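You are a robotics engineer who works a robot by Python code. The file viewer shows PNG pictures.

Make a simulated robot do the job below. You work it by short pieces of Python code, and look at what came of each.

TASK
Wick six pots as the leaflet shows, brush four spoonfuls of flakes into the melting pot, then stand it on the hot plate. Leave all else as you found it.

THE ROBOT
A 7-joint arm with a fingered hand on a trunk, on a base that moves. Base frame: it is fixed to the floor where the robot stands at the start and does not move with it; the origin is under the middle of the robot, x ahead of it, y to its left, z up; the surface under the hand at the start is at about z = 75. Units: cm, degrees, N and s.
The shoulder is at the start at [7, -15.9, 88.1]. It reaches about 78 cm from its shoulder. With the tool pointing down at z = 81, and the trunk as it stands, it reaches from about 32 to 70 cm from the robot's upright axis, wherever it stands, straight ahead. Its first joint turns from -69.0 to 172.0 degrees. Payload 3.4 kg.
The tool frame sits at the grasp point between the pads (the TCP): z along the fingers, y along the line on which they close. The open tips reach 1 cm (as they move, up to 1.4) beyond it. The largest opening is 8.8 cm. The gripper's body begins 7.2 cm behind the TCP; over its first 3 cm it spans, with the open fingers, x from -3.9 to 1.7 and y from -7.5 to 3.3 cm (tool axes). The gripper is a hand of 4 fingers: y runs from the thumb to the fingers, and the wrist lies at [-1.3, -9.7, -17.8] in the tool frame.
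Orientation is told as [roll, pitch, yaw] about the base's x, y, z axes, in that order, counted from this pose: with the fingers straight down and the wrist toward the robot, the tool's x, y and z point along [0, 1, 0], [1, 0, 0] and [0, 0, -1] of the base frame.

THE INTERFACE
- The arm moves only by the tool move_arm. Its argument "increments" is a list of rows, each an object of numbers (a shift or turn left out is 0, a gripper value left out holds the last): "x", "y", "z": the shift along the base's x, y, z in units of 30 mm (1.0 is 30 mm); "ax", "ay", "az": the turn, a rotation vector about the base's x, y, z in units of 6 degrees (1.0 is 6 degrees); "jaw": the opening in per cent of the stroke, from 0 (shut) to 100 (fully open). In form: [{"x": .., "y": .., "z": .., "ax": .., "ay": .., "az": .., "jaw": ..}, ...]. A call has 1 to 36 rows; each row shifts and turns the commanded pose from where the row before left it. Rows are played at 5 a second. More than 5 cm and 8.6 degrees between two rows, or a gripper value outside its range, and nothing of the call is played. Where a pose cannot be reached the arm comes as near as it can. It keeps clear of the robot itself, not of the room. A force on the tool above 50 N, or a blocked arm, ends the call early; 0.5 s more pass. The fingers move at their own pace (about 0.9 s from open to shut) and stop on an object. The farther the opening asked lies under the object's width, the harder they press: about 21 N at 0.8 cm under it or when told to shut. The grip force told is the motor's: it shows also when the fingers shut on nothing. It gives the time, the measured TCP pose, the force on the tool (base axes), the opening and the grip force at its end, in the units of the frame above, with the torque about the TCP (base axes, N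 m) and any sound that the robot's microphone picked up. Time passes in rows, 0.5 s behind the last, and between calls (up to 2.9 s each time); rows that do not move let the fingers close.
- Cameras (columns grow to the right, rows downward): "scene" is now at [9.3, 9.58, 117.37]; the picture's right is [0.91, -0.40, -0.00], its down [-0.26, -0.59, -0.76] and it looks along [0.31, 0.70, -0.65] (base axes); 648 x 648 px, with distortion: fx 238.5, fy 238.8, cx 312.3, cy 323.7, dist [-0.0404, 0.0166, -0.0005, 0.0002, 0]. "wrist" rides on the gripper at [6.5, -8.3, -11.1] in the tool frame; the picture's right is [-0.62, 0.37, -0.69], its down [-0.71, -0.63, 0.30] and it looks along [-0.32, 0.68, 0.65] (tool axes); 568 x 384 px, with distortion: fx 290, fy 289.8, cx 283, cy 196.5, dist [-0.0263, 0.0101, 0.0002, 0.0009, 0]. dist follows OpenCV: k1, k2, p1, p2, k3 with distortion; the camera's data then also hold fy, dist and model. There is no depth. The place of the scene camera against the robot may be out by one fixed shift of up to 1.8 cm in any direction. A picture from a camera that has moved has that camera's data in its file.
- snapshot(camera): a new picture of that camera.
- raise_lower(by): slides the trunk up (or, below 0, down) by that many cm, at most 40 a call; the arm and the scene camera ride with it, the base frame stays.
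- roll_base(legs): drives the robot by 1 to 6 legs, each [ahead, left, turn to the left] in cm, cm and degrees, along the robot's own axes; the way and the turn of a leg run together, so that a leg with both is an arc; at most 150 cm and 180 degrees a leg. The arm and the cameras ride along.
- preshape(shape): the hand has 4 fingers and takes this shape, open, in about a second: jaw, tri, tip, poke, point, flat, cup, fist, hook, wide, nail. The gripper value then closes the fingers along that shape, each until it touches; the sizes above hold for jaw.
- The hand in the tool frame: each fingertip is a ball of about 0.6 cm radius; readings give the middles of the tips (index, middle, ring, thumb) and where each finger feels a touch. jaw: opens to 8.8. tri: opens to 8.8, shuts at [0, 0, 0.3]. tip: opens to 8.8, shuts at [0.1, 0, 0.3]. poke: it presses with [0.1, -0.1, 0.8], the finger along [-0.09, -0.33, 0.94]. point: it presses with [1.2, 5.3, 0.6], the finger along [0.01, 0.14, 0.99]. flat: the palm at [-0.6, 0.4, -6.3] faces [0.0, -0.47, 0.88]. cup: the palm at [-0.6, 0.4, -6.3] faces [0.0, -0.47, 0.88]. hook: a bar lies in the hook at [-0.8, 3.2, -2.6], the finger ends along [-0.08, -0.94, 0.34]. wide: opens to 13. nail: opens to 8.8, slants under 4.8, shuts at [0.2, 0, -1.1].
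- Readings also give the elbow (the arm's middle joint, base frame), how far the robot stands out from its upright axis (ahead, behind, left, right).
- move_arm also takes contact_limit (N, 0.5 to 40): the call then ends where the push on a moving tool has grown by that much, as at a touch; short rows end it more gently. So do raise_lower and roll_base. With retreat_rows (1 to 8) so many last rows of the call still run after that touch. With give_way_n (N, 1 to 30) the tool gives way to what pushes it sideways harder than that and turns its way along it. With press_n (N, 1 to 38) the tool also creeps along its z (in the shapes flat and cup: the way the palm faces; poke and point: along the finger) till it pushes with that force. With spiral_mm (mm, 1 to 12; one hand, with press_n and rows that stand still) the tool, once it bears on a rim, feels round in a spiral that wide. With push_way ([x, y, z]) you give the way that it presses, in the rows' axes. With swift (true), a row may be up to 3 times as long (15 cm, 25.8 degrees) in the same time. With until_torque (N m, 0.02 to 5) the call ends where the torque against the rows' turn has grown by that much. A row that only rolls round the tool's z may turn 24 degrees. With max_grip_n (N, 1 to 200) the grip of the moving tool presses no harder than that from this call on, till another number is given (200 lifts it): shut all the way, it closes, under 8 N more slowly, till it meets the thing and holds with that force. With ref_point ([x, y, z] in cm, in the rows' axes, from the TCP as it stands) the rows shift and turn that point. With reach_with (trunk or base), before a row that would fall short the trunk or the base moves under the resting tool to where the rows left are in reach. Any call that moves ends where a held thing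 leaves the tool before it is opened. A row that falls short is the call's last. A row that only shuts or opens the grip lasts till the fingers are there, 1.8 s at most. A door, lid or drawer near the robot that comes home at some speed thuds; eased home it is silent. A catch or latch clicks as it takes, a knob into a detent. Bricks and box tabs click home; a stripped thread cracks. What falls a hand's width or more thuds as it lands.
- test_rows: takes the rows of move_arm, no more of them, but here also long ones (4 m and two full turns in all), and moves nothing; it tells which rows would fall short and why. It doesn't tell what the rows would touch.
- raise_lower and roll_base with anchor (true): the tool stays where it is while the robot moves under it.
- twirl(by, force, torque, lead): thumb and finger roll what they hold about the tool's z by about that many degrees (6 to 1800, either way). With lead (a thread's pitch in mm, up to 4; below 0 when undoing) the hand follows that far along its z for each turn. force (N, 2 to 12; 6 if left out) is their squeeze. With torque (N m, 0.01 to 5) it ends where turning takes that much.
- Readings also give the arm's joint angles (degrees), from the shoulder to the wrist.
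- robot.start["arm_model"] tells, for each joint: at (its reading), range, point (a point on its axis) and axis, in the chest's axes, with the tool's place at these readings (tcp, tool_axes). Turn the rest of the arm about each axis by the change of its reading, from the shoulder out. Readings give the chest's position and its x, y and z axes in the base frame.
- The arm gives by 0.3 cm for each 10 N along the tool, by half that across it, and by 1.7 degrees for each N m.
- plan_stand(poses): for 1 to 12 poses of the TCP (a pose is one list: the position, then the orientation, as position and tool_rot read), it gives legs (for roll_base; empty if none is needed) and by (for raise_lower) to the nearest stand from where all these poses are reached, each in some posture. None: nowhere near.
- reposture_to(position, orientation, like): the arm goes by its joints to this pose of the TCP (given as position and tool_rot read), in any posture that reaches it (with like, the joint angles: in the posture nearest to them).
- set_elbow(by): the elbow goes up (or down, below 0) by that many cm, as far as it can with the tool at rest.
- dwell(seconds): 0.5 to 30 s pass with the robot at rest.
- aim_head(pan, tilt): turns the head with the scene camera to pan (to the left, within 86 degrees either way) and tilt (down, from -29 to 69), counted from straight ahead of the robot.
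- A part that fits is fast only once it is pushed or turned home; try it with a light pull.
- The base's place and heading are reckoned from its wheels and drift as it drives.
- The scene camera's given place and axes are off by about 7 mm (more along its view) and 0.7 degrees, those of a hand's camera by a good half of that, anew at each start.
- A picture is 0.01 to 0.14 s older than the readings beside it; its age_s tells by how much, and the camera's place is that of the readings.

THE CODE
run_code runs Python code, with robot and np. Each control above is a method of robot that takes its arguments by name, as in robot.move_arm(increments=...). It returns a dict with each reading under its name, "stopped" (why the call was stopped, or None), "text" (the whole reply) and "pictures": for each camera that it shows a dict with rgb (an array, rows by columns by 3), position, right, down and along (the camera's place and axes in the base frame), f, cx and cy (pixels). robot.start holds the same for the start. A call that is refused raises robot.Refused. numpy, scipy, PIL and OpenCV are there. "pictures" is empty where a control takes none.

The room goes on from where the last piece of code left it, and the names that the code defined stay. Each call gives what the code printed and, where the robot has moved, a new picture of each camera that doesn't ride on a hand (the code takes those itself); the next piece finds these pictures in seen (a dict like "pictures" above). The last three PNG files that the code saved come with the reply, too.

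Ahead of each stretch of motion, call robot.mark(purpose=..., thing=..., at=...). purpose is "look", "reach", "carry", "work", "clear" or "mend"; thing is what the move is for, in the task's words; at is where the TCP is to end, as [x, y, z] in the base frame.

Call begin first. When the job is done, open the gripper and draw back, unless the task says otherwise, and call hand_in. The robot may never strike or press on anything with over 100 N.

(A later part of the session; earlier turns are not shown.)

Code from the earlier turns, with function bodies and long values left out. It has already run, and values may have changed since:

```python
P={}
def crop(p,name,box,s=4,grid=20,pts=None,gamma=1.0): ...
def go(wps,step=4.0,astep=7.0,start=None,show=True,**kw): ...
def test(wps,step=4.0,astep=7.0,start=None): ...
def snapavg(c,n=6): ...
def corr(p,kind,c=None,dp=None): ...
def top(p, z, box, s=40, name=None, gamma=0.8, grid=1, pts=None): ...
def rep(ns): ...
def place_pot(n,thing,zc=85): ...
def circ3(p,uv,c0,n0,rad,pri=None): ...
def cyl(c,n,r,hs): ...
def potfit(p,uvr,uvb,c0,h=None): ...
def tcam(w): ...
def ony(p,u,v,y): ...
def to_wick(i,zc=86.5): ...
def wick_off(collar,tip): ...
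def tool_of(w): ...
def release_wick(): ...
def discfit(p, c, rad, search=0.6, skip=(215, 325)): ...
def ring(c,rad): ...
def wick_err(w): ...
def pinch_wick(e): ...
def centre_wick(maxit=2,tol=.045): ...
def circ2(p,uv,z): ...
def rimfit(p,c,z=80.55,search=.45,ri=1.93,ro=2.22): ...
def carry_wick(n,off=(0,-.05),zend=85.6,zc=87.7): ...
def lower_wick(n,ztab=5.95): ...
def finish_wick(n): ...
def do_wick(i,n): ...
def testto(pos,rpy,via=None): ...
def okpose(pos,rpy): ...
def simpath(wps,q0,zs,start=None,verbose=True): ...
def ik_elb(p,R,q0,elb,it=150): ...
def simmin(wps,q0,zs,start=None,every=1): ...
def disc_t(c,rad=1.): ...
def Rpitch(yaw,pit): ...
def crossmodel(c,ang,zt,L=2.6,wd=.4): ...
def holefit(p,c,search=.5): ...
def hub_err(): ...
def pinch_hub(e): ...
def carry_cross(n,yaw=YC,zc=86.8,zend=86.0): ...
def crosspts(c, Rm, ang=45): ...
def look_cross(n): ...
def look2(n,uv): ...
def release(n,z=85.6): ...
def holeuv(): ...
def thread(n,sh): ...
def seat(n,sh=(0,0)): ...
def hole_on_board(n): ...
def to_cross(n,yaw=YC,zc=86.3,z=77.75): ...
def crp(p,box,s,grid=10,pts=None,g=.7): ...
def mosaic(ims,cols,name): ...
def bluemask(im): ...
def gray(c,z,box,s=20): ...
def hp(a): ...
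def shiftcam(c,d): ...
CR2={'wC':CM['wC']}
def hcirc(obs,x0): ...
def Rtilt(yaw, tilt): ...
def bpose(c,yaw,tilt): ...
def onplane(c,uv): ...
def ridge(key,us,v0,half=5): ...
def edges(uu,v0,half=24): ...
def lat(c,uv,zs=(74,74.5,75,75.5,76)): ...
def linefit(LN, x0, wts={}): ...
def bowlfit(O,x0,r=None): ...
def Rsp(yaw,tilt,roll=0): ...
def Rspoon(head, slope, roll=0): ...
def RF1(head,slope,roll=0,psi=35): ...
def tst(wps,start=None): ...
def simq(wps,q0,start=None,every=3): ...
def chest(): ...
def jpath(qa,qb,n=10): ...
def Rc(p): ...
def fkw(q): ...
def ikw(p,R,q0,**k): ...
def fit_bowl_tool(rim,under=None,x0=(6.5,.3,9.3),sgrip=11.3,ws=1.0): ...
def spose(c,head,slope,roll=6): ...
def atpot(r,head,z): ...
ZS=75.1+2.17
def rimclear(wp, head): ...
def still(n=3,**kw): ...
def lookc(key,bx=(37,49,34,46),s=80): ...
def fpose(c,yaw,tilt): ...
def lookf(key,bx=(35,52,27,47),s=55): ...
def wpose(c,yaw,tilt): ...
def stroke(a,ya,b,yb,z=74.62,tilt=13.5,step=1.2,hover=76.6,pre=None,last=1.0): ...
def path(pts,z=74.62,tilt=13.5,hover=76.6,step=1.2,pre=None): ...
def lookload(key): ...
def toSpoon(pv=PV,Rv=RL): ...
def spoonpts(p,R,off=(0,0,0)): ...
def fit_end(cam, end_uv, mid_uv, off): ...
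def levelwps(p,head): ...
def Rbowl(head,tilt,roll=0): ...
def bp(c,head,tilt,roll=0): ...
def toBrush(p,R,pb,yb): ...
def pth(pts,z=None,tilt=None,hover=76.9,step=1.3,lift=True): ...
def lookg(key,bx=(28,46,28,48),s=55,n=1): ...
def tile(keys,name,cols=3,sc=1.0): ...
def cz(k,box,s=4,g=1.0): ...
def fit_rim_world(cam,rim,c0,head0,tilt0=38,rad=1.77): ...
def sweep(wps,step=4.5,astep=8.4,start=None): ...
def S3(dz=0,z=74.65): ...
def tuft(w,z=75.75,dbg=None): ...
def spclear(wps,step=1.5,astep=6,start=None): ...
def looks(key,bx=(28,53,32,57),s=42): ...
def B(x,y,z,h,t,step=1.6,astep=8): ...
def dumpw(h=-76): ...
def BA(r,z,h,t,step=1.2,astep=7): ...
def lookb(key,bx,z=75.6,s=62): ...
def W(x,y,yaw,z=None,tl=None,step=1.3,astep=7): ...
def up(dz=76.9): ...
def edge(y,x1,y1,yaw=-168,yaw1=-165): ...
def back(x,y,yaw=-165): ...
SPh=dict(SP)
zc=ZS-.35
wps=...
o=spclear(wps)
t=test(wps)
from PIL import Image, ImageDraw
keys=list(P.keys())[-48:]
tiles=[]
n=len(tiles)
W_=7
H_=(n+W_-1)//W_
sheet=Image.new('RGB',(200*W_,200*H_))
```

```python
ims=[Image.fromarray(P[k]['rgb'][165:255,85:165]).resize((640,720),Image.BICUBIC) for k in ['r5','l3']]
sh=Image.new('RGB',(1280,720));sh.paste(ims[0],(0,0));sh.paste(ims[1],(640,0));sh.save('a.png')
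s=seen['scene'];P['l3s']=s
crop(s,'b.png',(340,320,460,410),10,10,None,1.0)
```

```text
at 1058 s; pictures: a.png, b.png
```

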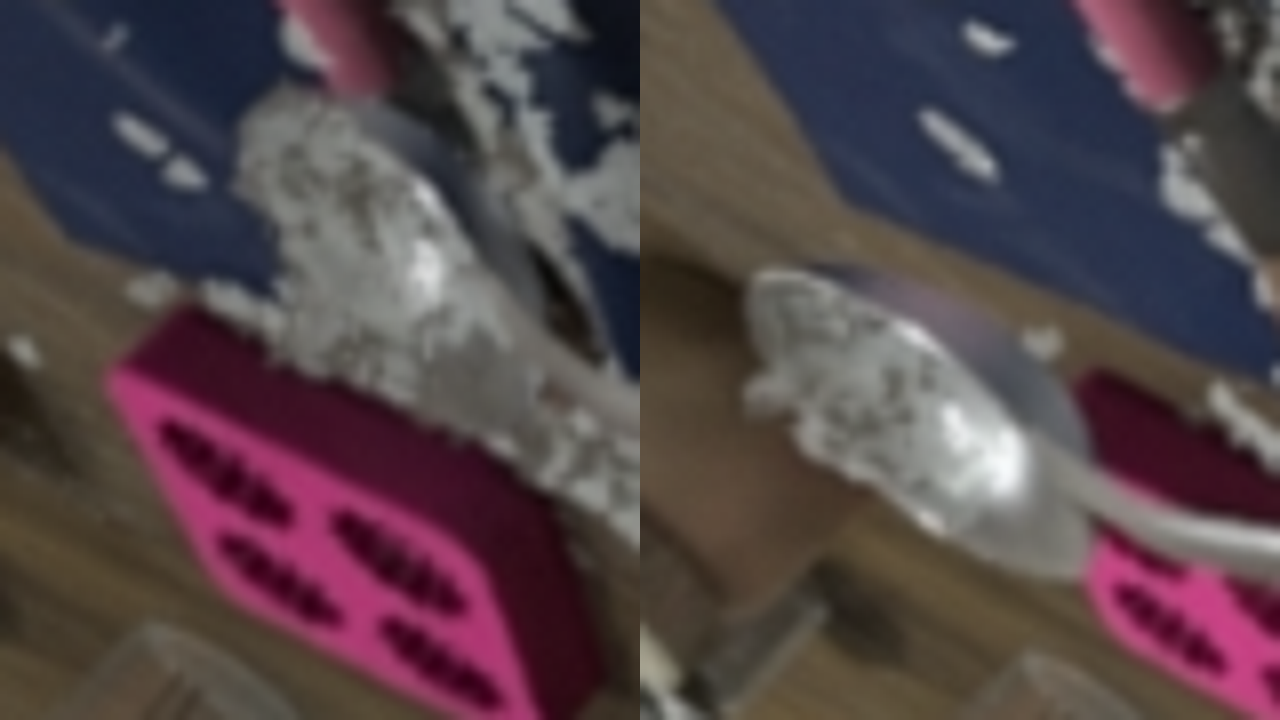

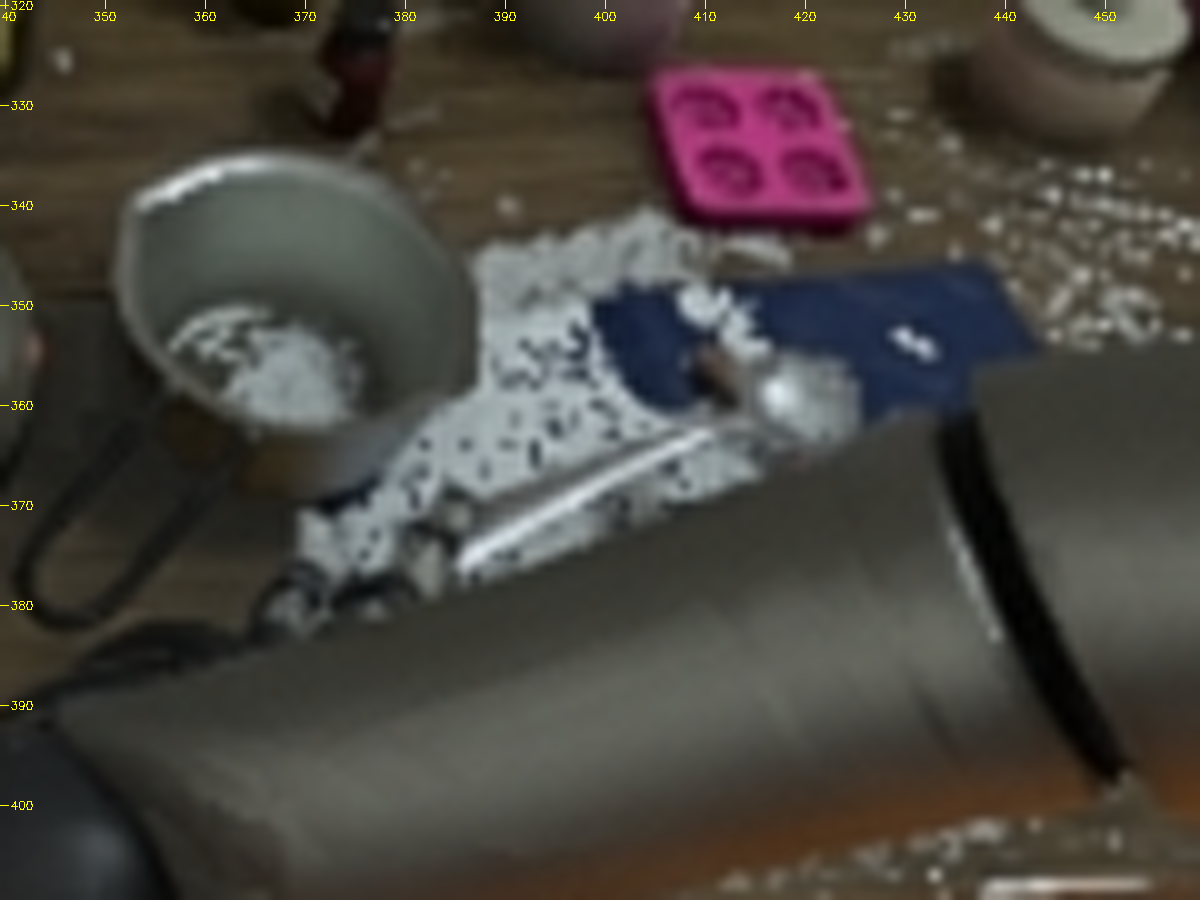

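```python
wps=[B(40.7,41.6,84.7,-72,1,2.2,6),B(41.8,45,87.2,-73,2,2.4,6)]+dumpw()
o=spclear(wps)
t=test(wps)
if 'every row' in t['text'] and o[:,:3].min()>0.3:
    robot.mark(purpose='carry',thing='third spoonful of flakes into the melting pot',at=list(map(float,wps[-1]['p'])))
    r=go(wps)
    w=snapavg('wrist',1);P['d3']=w;CR2['d3']=corr(w,'w')
    crop(w,'a.png',(0,0,568,384),2.3,50,None,.9)
    crop(w,'b.png',(20,110,200,290),6,10,None,1.0)
```

```text
handle [2.1 2.7 3.6 4.6 4.8 4.9 5.  5.  4.7 4.3 4.  3.6 3.4 3.3 3.2 3.4 3.5 3.6]
bowl [6.3 5.9 5.  4.7 3.8 3.5 3.9 4.1 4.6 4.1 3.7 3.3 3.1 2.9 2.6 2.6 2.5 2.5]
hand [1.8 0.3 0.4 1.3 1.5 2.  3.1 4.3 5.5 6.  6.4 6.9 7.5 7.9 8.2 8.5 9.  9.5] zmin 77.4
18 every row is in reach
fingertips at the last pose, as now bent (base frame): [[43.3, 57.6, 90.9], [41.1, 58.2, 95.7], [42.0, 58.5, 96.9], [43.5, 56.9, 91.3]]
stopped: None | t=1065.9 position=[43.27, 57.4, 91.33] tool_rot=[-31.9, 16.9, 99.9] wrist_force=[-0.5, 0.5, 0.3] torque=[-0.03, 0.0, -0.01] gripper_width=0.01 finger_force=14.2
    touch: [[0.15, -0.03, 0.32], -, -, [0.14, -0.12, 0.19]]
    joint angles: [91.5, 55.5, 91.9, 97.8, 98.1, 59.1, 104.7]
    elbow: [12.07, 34.26, 107.85]
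    joints allow a turn about the tool's z of: [50.0, -360.0]
at 1066 s; pictures: scene, a.png, b.png
```

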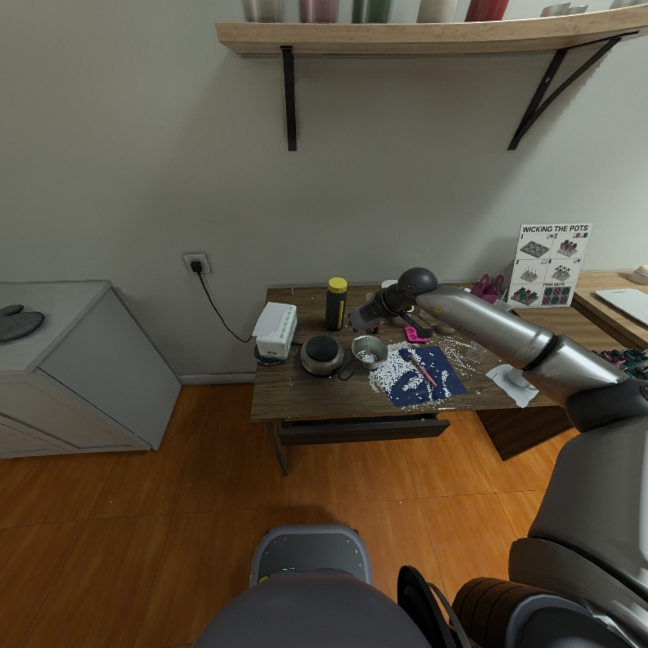

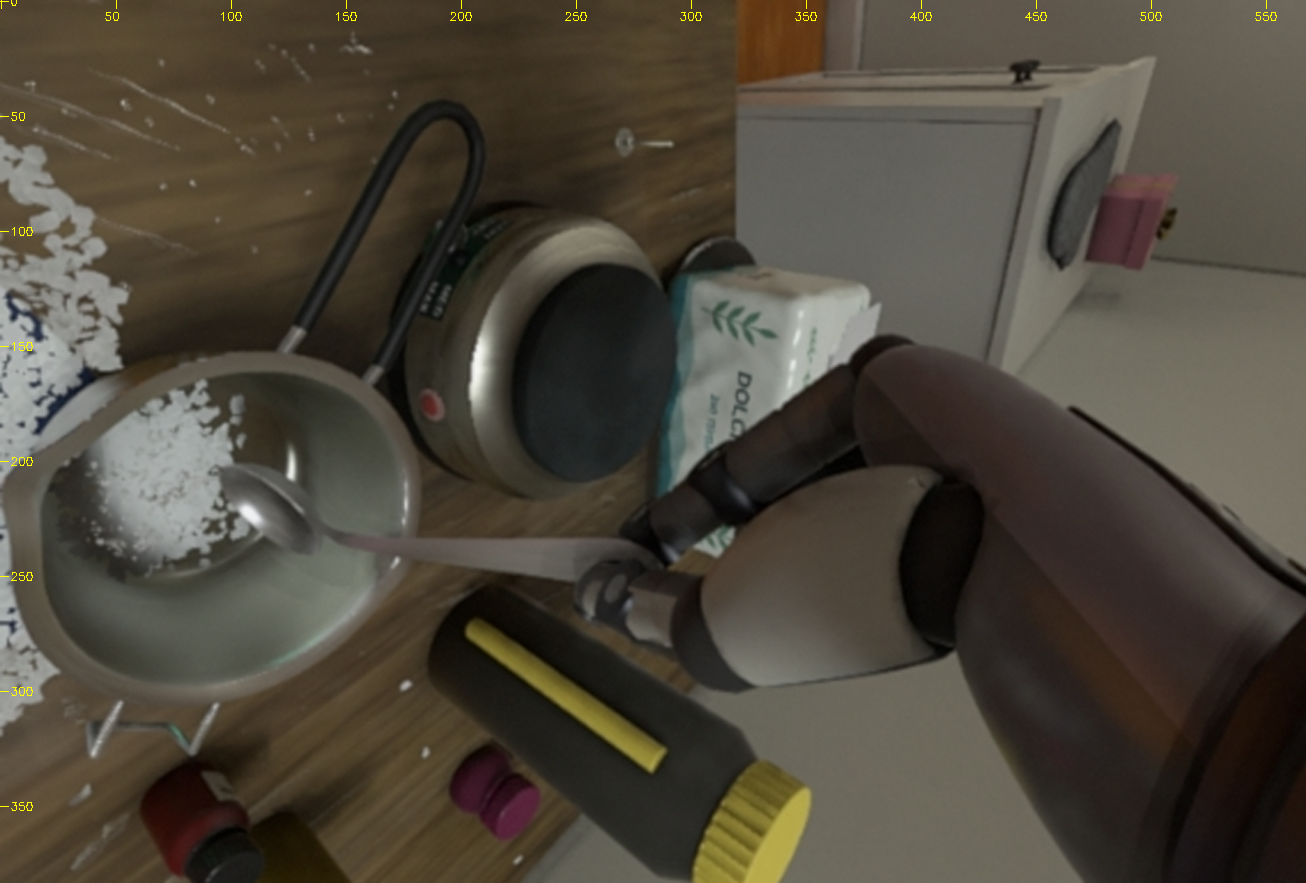

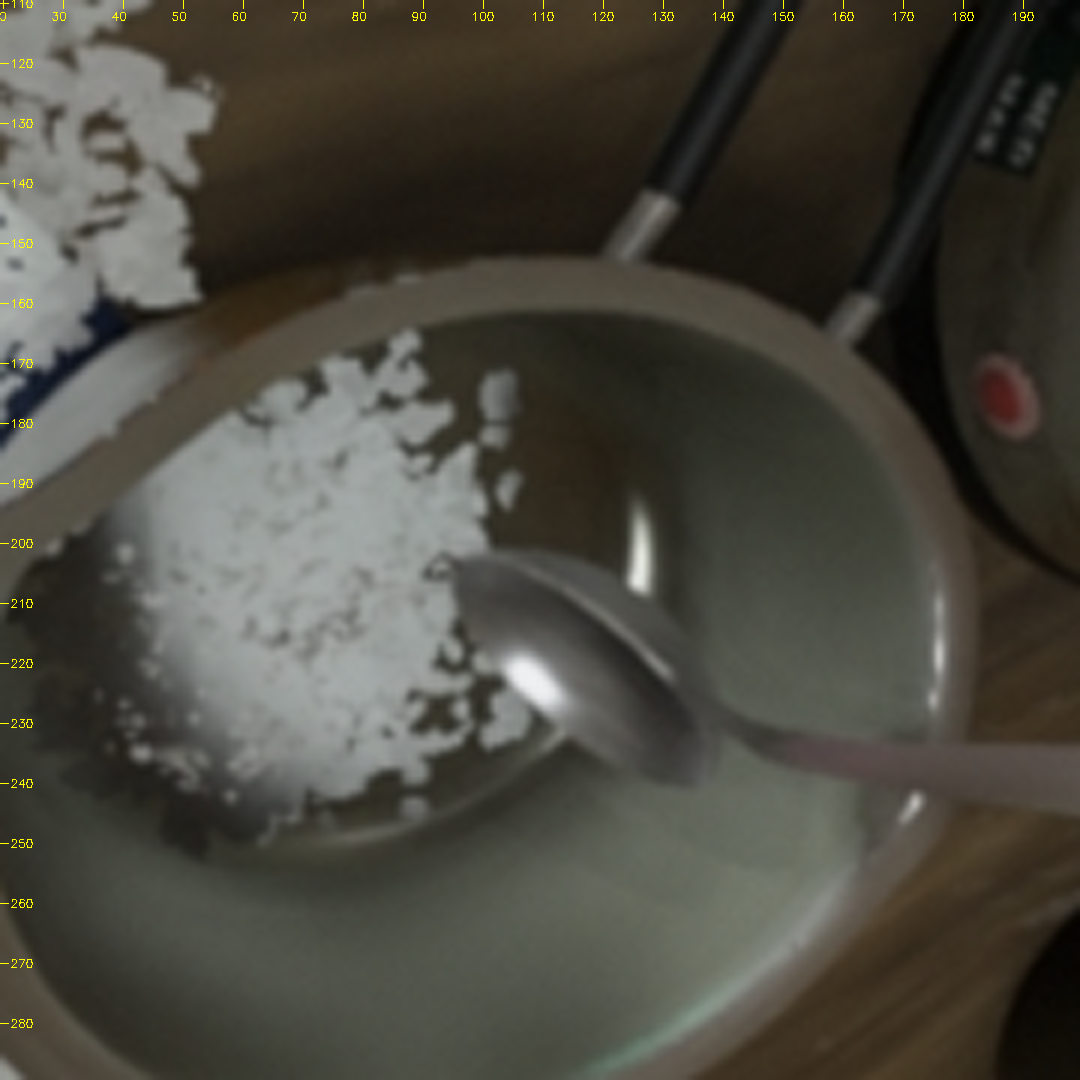

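```python
s=snapavg('scene',1);P['d3s']=s;CR2['d3s']=corr(s,'s')
top(CR2['d3s'],75.2,(26,56,24,60),30,'a.png',.9)
top(CR2['l3'],75.2,(28,53,32,57),42,'b.png',.9)
```

```text
at 1069 s; pictures: a.png, b.png
```

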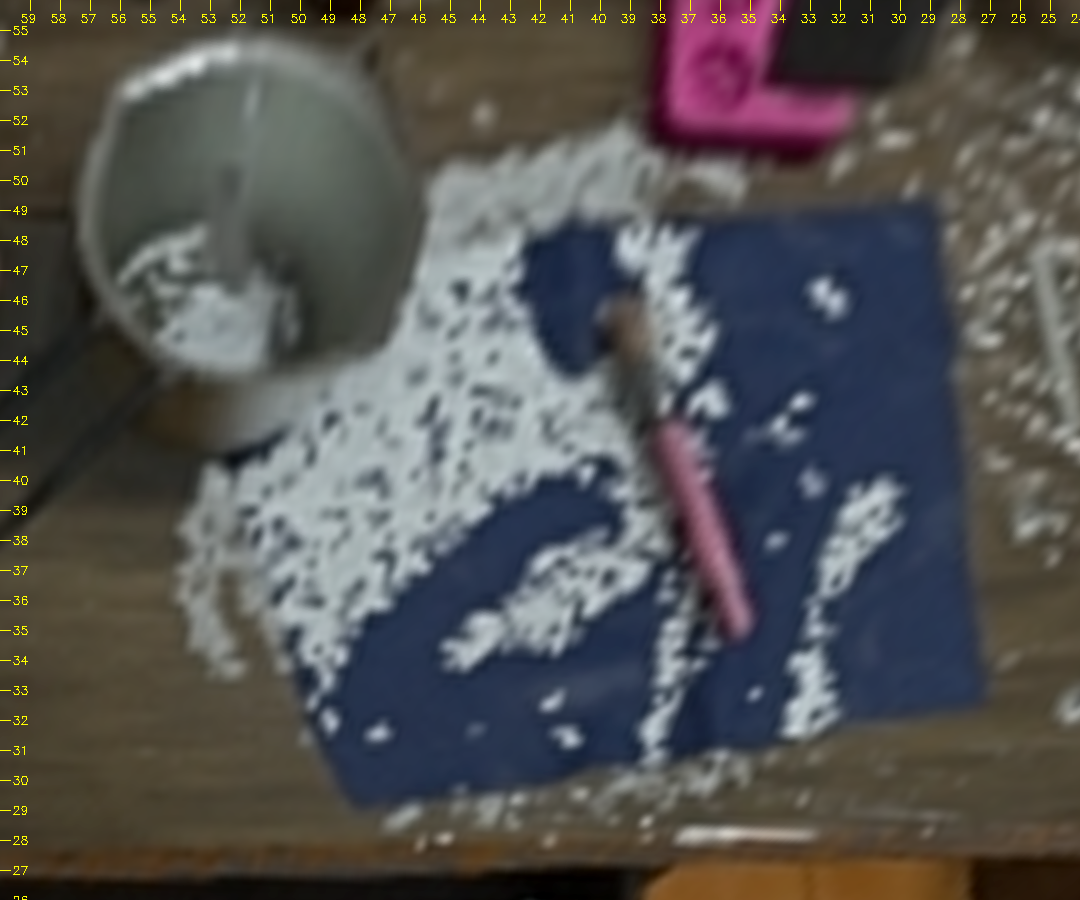

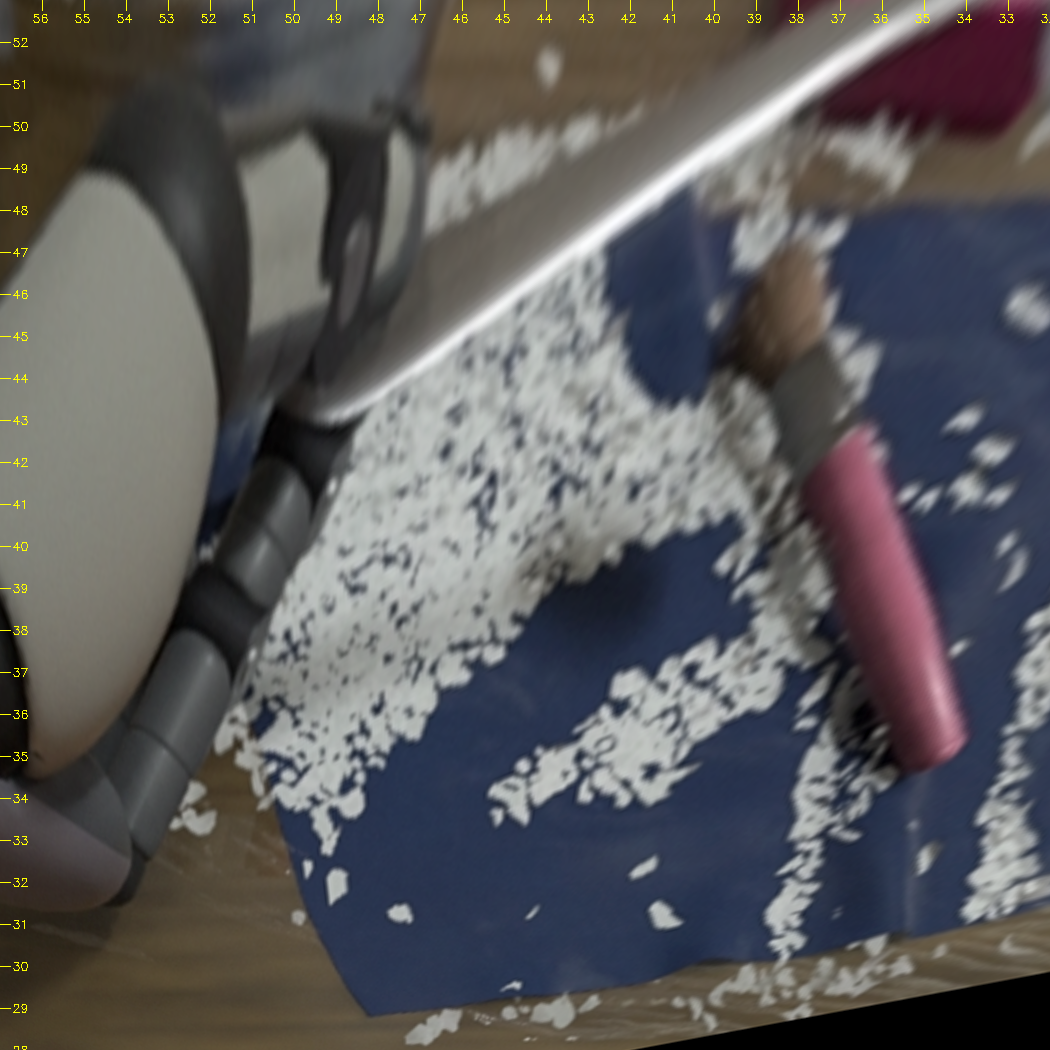

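```python
SP=SPh
zc=ZS-.35
wA=[B(44.2,52.6,84.6,-74,66,2.0,7),B(40.5,51.6,84.8,-60,55,2.4,7),B(36.0,50.5,82,-50,50,2.6,7),B(34.6,49.9,ZS+.7,-44,48,2.2,7),B(34.6,49.8,zc,-43,48,.6)]
wB=[B(38.6,46.4,zc,-44,47),B(41.1,43.6,zc,-50,46),B(42.7,41.6,zc,-57,43,1.2),B(43.2,40.7,zc,-59,37,.8),B(43.4,40.4,zc+.1,-59,24,2,7),B(43.3,40.4,79.2,-59,10,2,7.5),B(43.0,40.6,82.2,-59,-2,2.5,8)]
o=spclear(wA+wB);print(len(o),o[:,3].round(1))
```

```text
handle [4.6 5.9 5.2 4.7 4.5 3.8 3.9 4.8 5.  5.6 6.4 6.6 6.8 6.  5.3 4.7 4.  3.4 2.9 2.5 2.2 1.9 1.7 1.5 1.4 1.3 1.6 1.7 1.8 1.6 1.5]
bowl [2.9 3.8 2.9 2.1 1.8 1.  1.4 2.6 3.1 3.9 4.8 4.9 5.1 4.5 3.9 3.6 3.4 3.4 3.7 4.1 4.4 4.9 5.3 5.7 6.2 6.4 6.6 6.6 6.3 6.  6. ]
hand [10.9 12.2 11.7 11.3 10.8  9.8  9.   8.7  8.   7.6  7.4  7.3  7.2  7.1  7.   6.9  6.7  6.1  5.2  4.4  3.7  3.   2.3  1.8  1.4  1.2  1.7  1.9  2.2  2.   1.9] zmin 75.7
31 [91.4 92.8 92.4 92.  91.5 90.4 89.2 88.  86.5 85.1 83.6 83.1 82.6 82.5 82.5 82.5 82.4 82.4 82.3 82.3 82.1 81.9 81.7 81.1 80.5 79.1 77.7 77.  76.2 75.9 75.7]
at 1069 s; pictures: none, as the robot has not moved
```

```python
t=test(wA+wB)
if 'every row' in t['text']:
    robot.mark(purpose='work',thing='fourth spoonful of flakes',at=list(map(float,wB[-1]['p'])))
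    r=go(wA+wB)
    looks('l4')
```

```text
31 every row is in reach
fingertips at the last pose, as now bent (base frame): [[37.5, 49.9, 79.7], [33.3, 53.1, 79.6], [33.4, 54.6, 79.8], [37.4, 50.1, 80.4]]
stopped: None | t=1079.9 position=[37.2, 50.15, 79.95] tool_rot=[-170.7, 84.1, -18.8] wrist_force=[-0.3, 0.8, -0.5] torque=[0.03, 0.04, 0.01] gripper_width=0.01 finger_force=14.3
    touch: [[0.09, -0.03, 0.26], -, -, [0.12, -0.07, 0.2]]
    joint angles: [75.3, 51.5, 66.3, 119.8, 5.8, 87.7, 118.7]
    elbow: [12.37, 35.49, 101.18]
    joints allow a turn about the tool's z of: [50.0, -150.0]
at 1080 s; pictures: scene, a.png, b.png, c.png
```

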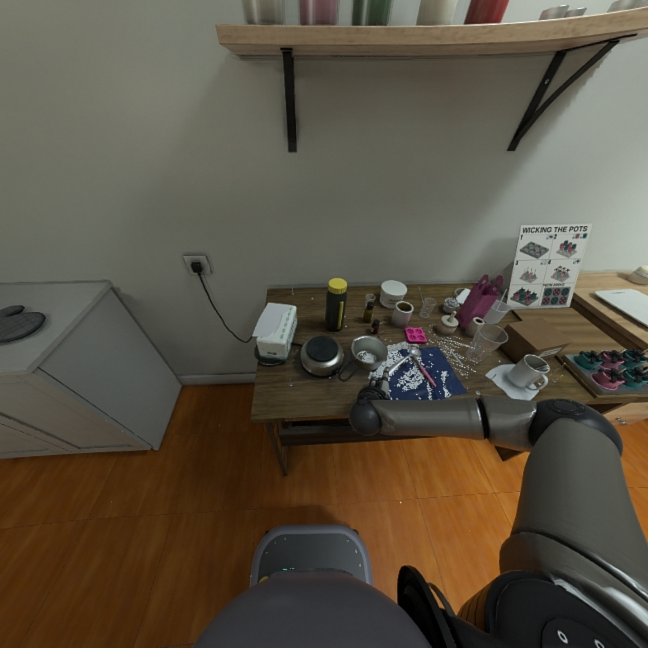

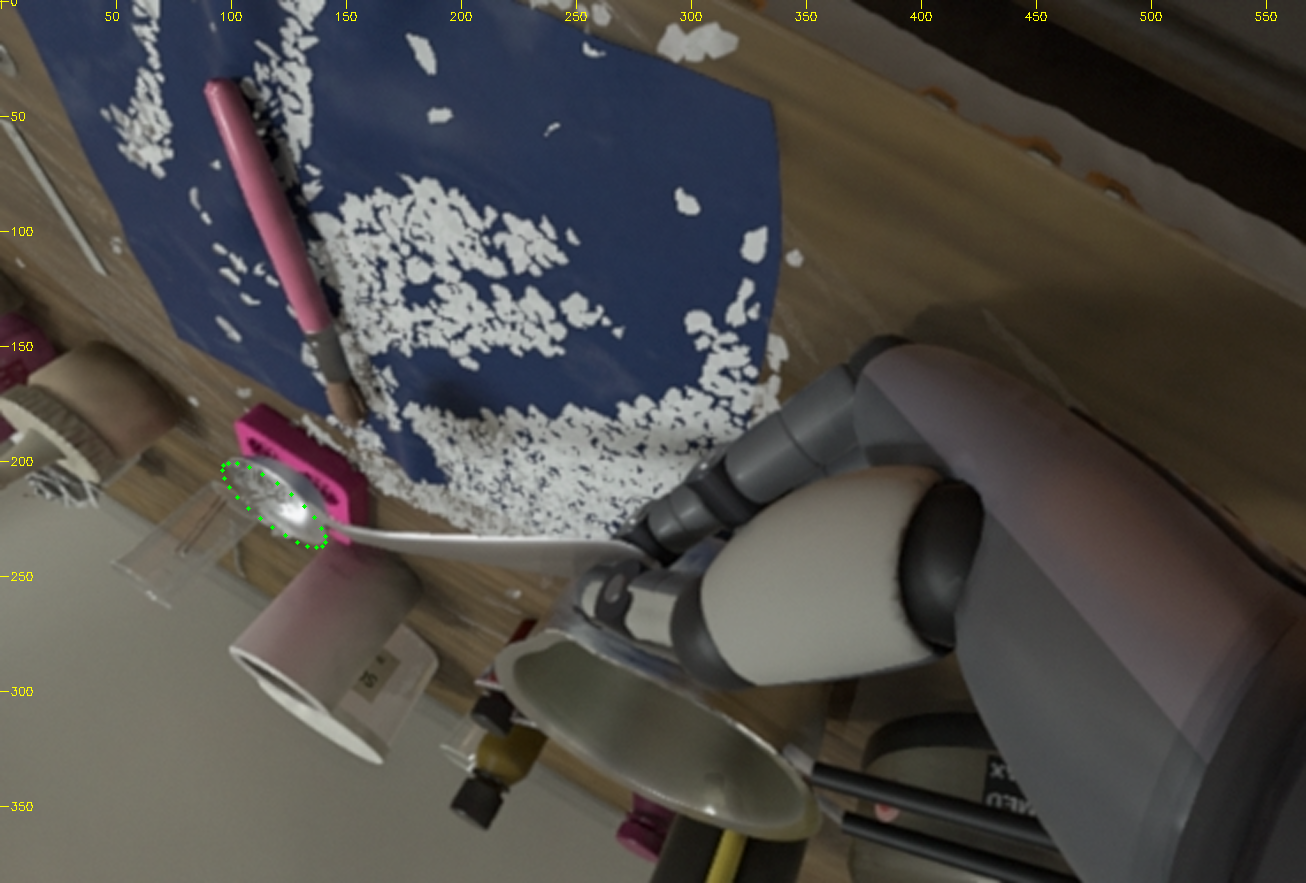

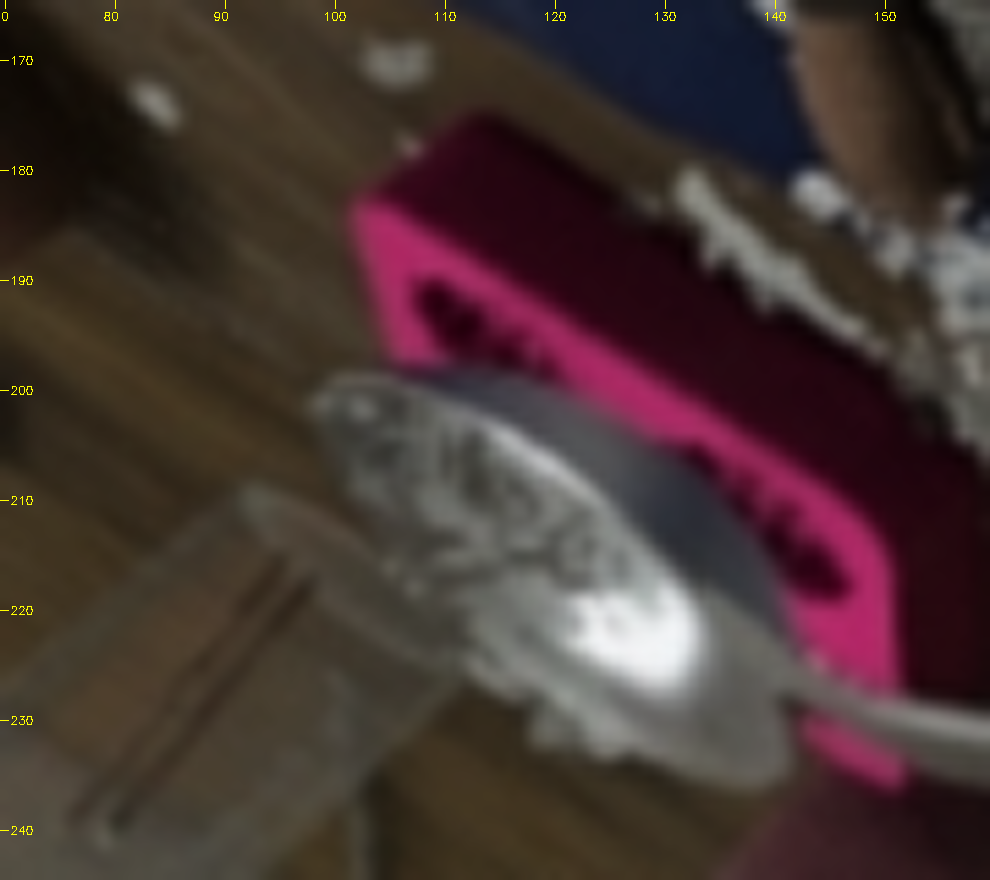

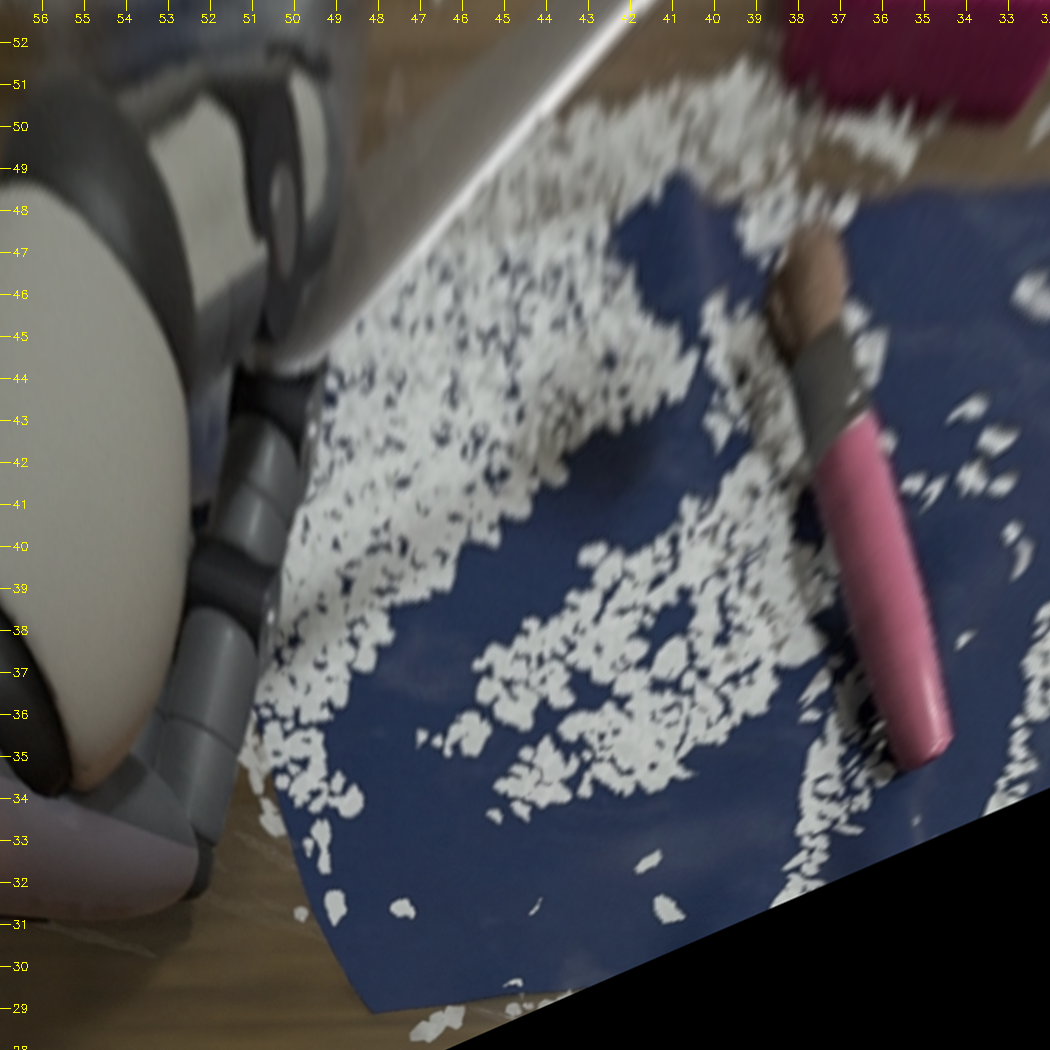

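```python
s=seen['scene'];P['l4s']=s
crop(s,'b.png',(395,335,435,370),28,5,None,1.0)
ims=[Image.fromarray(P[k]['rgb'][180:250,88:152]).resize((448,490),Image.BICUBIC) for k in ['r5','l3','l4']]
sh=Image.new('RGB',(448*3,490))
for i,m in enumerate(ims): sh.paste(m,(448*i,0))
sh.save('a.png')
```

```text
at 1080 s; pictures: b.png, a.png
```

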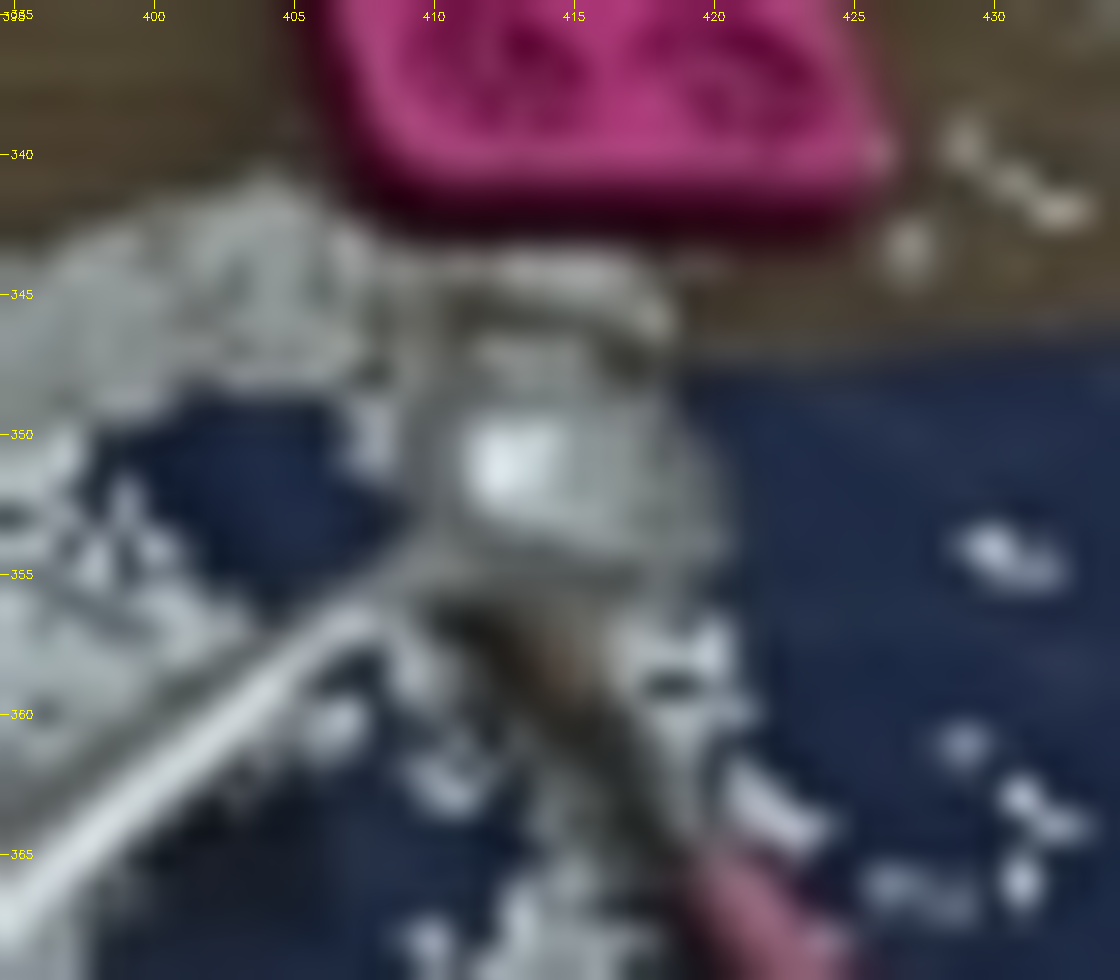

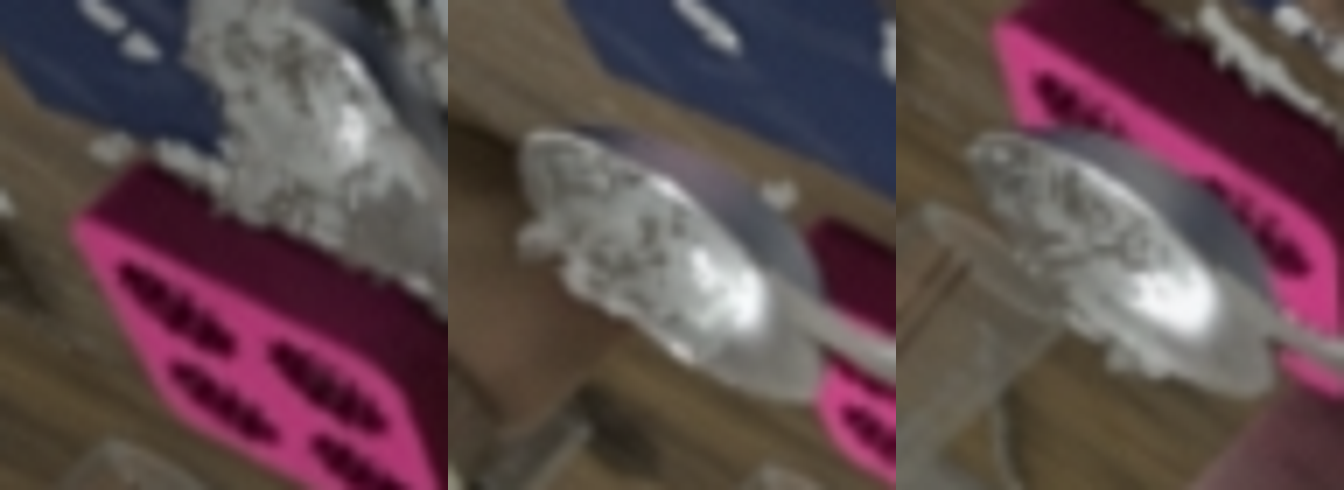

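```python
wps=[B(42.6,41.2,85.2,-61,0,2.4,6),B(42.6,45,87.3,-67,2,2.4,6)]+dumpw(-72)
o=spclear(wps)
t=test(wps)
if 'every row' in t['text'] and o[:,:3].min()>0.5:
    robot.mark(purpose='carry',thing='fourth spoonful of flakes into the melting pot',at=list(map(float,wps[-1]['p'])))
    r=go(wps)
    w=snapavg('wrist',1);P['d4']=w;CR2['d4']=corr(w,'w')
    crop(w,'b.png',(20,110,200,290),6,10,None,1.0)
```

```text
handle [1.8 2.9 3.4 4.1 4.8 4.8 5.  5.  4.9 4.7 4.3 4.  3.6 3.4 3.3 3.2 3.3 3.5 3.6]
bowl [5.9 6.1 5.4 4.9 4.7 3.8 3.5 3.9 4.1 4.6 4.1 3.7 3.2 3.  2.8 2.6 2.6 2.5 2.4]
hand [1.7 2.4 1.1 0.7 1.6 1.6 2.1 2.6 3.6 4.9 5.5 6.  6.5 7.1 7.7 8.1 8.5 9.  9.5] zmin 77.4
19 every row is in reach
fingertips at the last pose, as now bent (base frame): [[43.0, 57.3, 90.8], [40.8, 57.9, 95.7], [41.7, 58.3, 96.9], [43.2, 56.8, 91.2]]
stopped: None | t=1088.2 position=[43.06, 57.26, 91.28] tool_rot=[-31.8, 16.9, 104.1] wrist_force=[0.3, 0.4, 0.4] torque=[-0.04, -0.05, 0.02] gripper_width=0.01 finger_force=13.8
    touch: [[0.16, -0.03, 0.22], -, -, [0.11, -0.08, 0.26]]
    joint angles: [70.0, 52.2, 120.3, 96.9, 89.3, 72.4, 99.8]
    elbow: [12.39, 35.08, 102.08]
    joints allow a turn about the tool's z of: [60.0, -360.0]
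at 1088 s; pictures: scene, b.png
```

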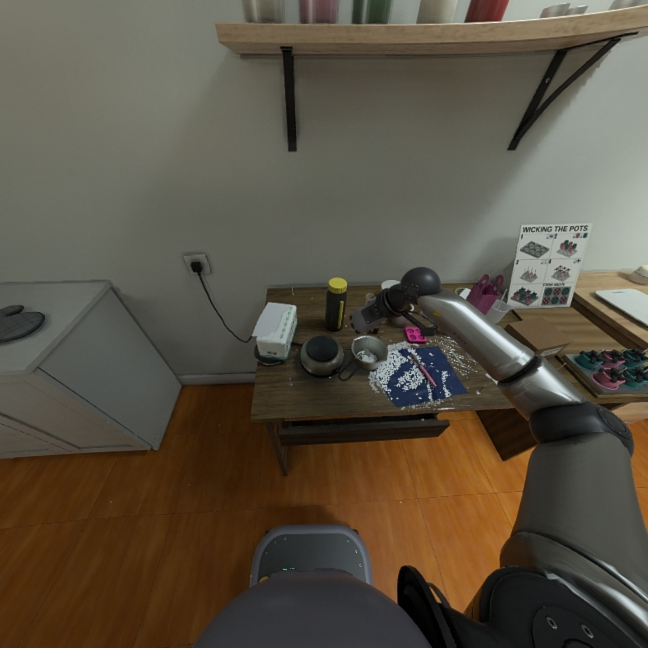

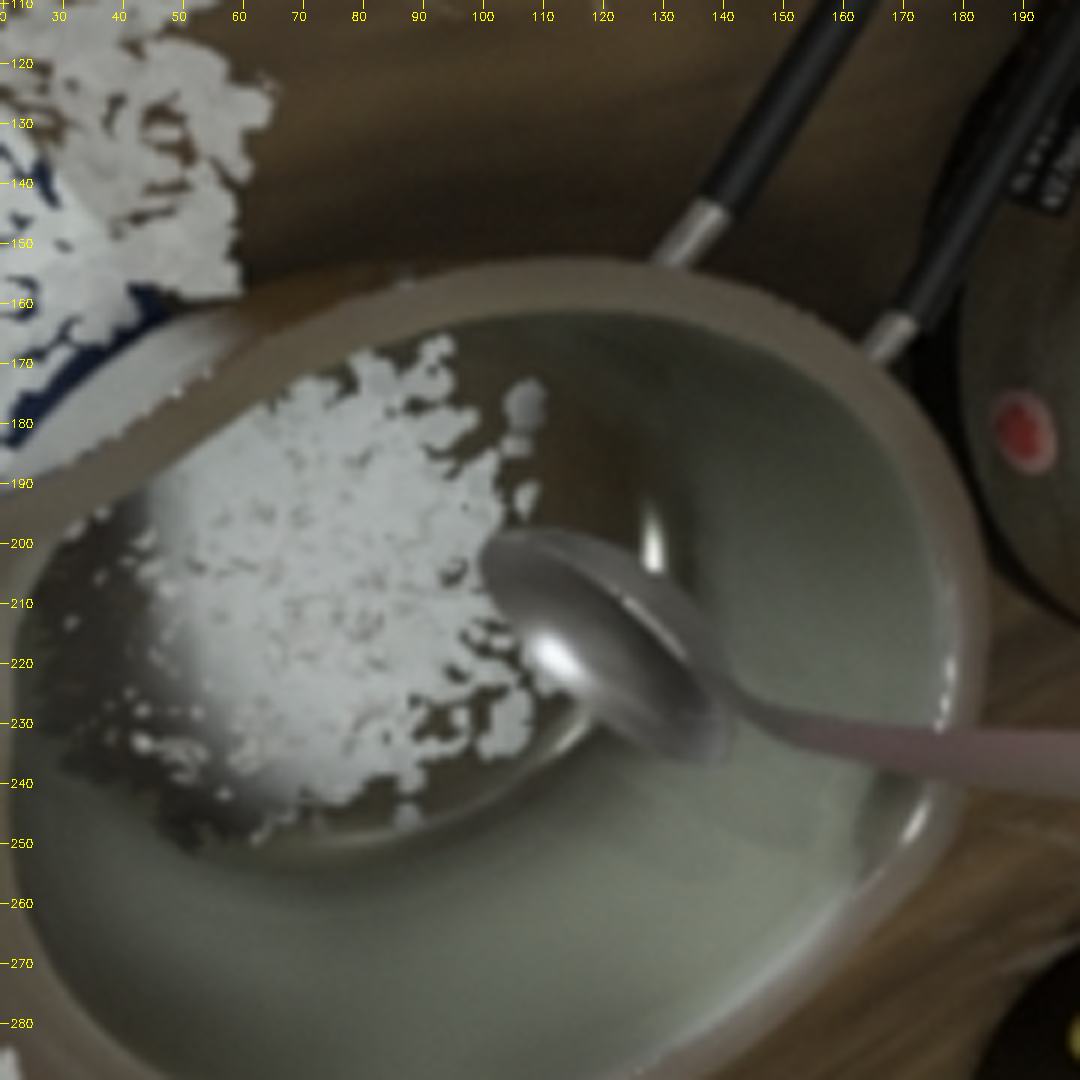

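```python
s=snapavg('scene',1);P['d4s']=s;CR2['d4s']=corr(s,'s')
top(CR2['d4s'],75.7,(30,52,30,54),42,'a.png',.9)
top(CR2['l4'],75.8,(30,52,30,54),42,'b.png',.9)
```

```text
at 1091 s; pictures: a.png, b.png
```

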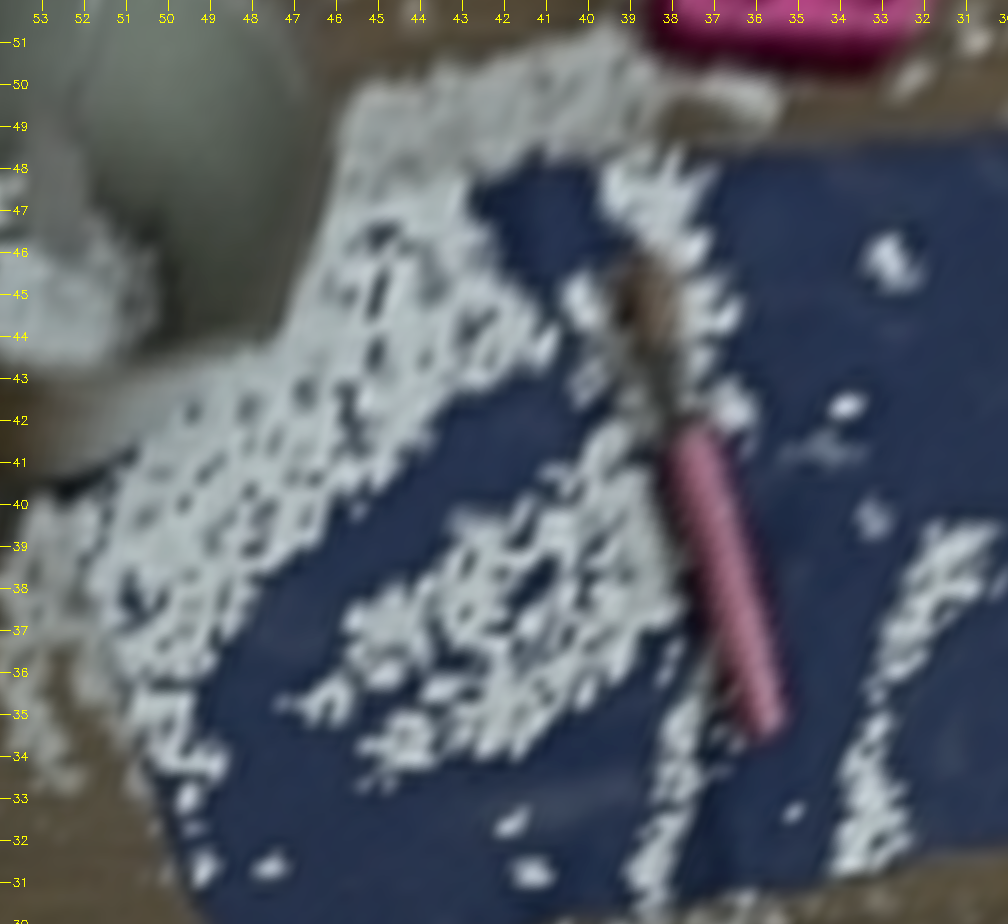

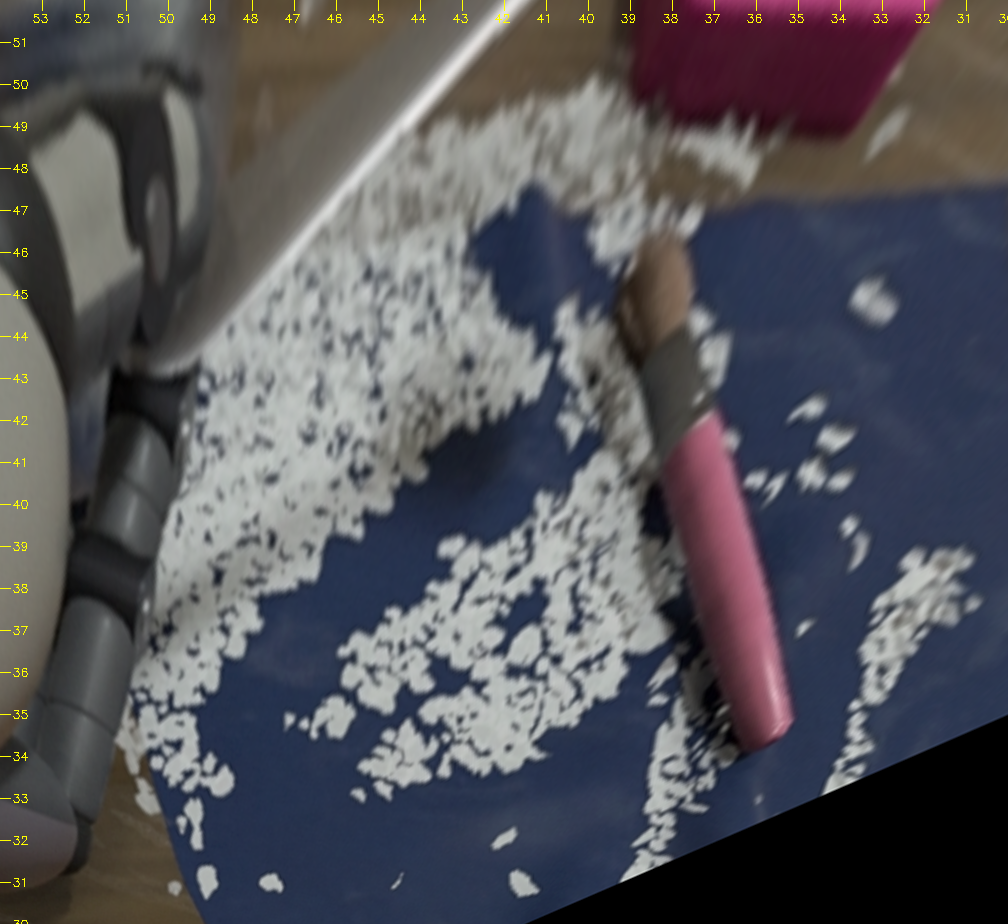

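```python
zc=ZS-.35
wA=[B(44.2,52.6,84.6,-70,66,2.0,7),B(41.0,51.7,84.8,-60,55,2.4,7),B(37.6,50.4,83,-52,51,2.6,7),B(37.3,50.3,ZS+.7,-47,49,2.4,7),B(37.5,50.1,zc,-46,49,.6)]
wB=[B(41.1,46.7,zc,-48,48,2),B(42.8,43.8,zc,-56,48,2),B(43.7,41.3,zc,-60,48,1.5),B(44.25,39.5,zc,-60,47,1.0),B(44.2,39.6,zc,-60,37,1,6),B(44.1,39.8,zc+.15,-59,24,2,7),B(43.8,40.2,79.2,-58,10,2,7.5),B(43.2,40.4,82.2,-58,-2,2.5,8)]
o=spclear(wA+wB);print(len(o),o[:,3].round(1))
```

```text
handle [4.6 5.8 5.3 4.8 4.5 3.9 3.7 4.  3.2 3.1 3.8 3.8 3.8 3.  2.4 1.5 0.8 0.4 1.  1.7 2.2 2.8 2.3 1.9 1.4 0.9 1.1 1.4 1.7 1.6 1.6]
bowl [2.9 3.8 3.  2.3 1.9 1.1 0.9 1.4 1.1 1.7 2.1 2.3 2.5 1.9 1.7 1.7 2.4 3.3 4.3 5.3 6.2 7.  7.1 7.1 7.1 7.2 7.1 6.9 6.5 6.2 6.1]
hand [10.8 12.2 11.7 11.3 10.9 10.1  9.5  9.1  7.7  6.4  5.3  5.1  4.8  4.7  4.6  4.4  3.4  2.6  2.4  2.2  2.1  2.3  1.7  1.2  0.8  0.5  1.2  1.6  1.9  1.9  1.9] zmin 75.7
31 [91.4 92.8 92.4 92.  91.5 90.7 89.9 89.1 87.4 85.6 83.8 83.3 82.7 82.7 82.6 82.6 82.6 82.6 82.6 82.6 82.5 82.4 81.8 81.2 80.5 79.1 77.7 77.  76.2 75.9 75.7]
at 1091 s; pictures: none, as the robot has not moved
```

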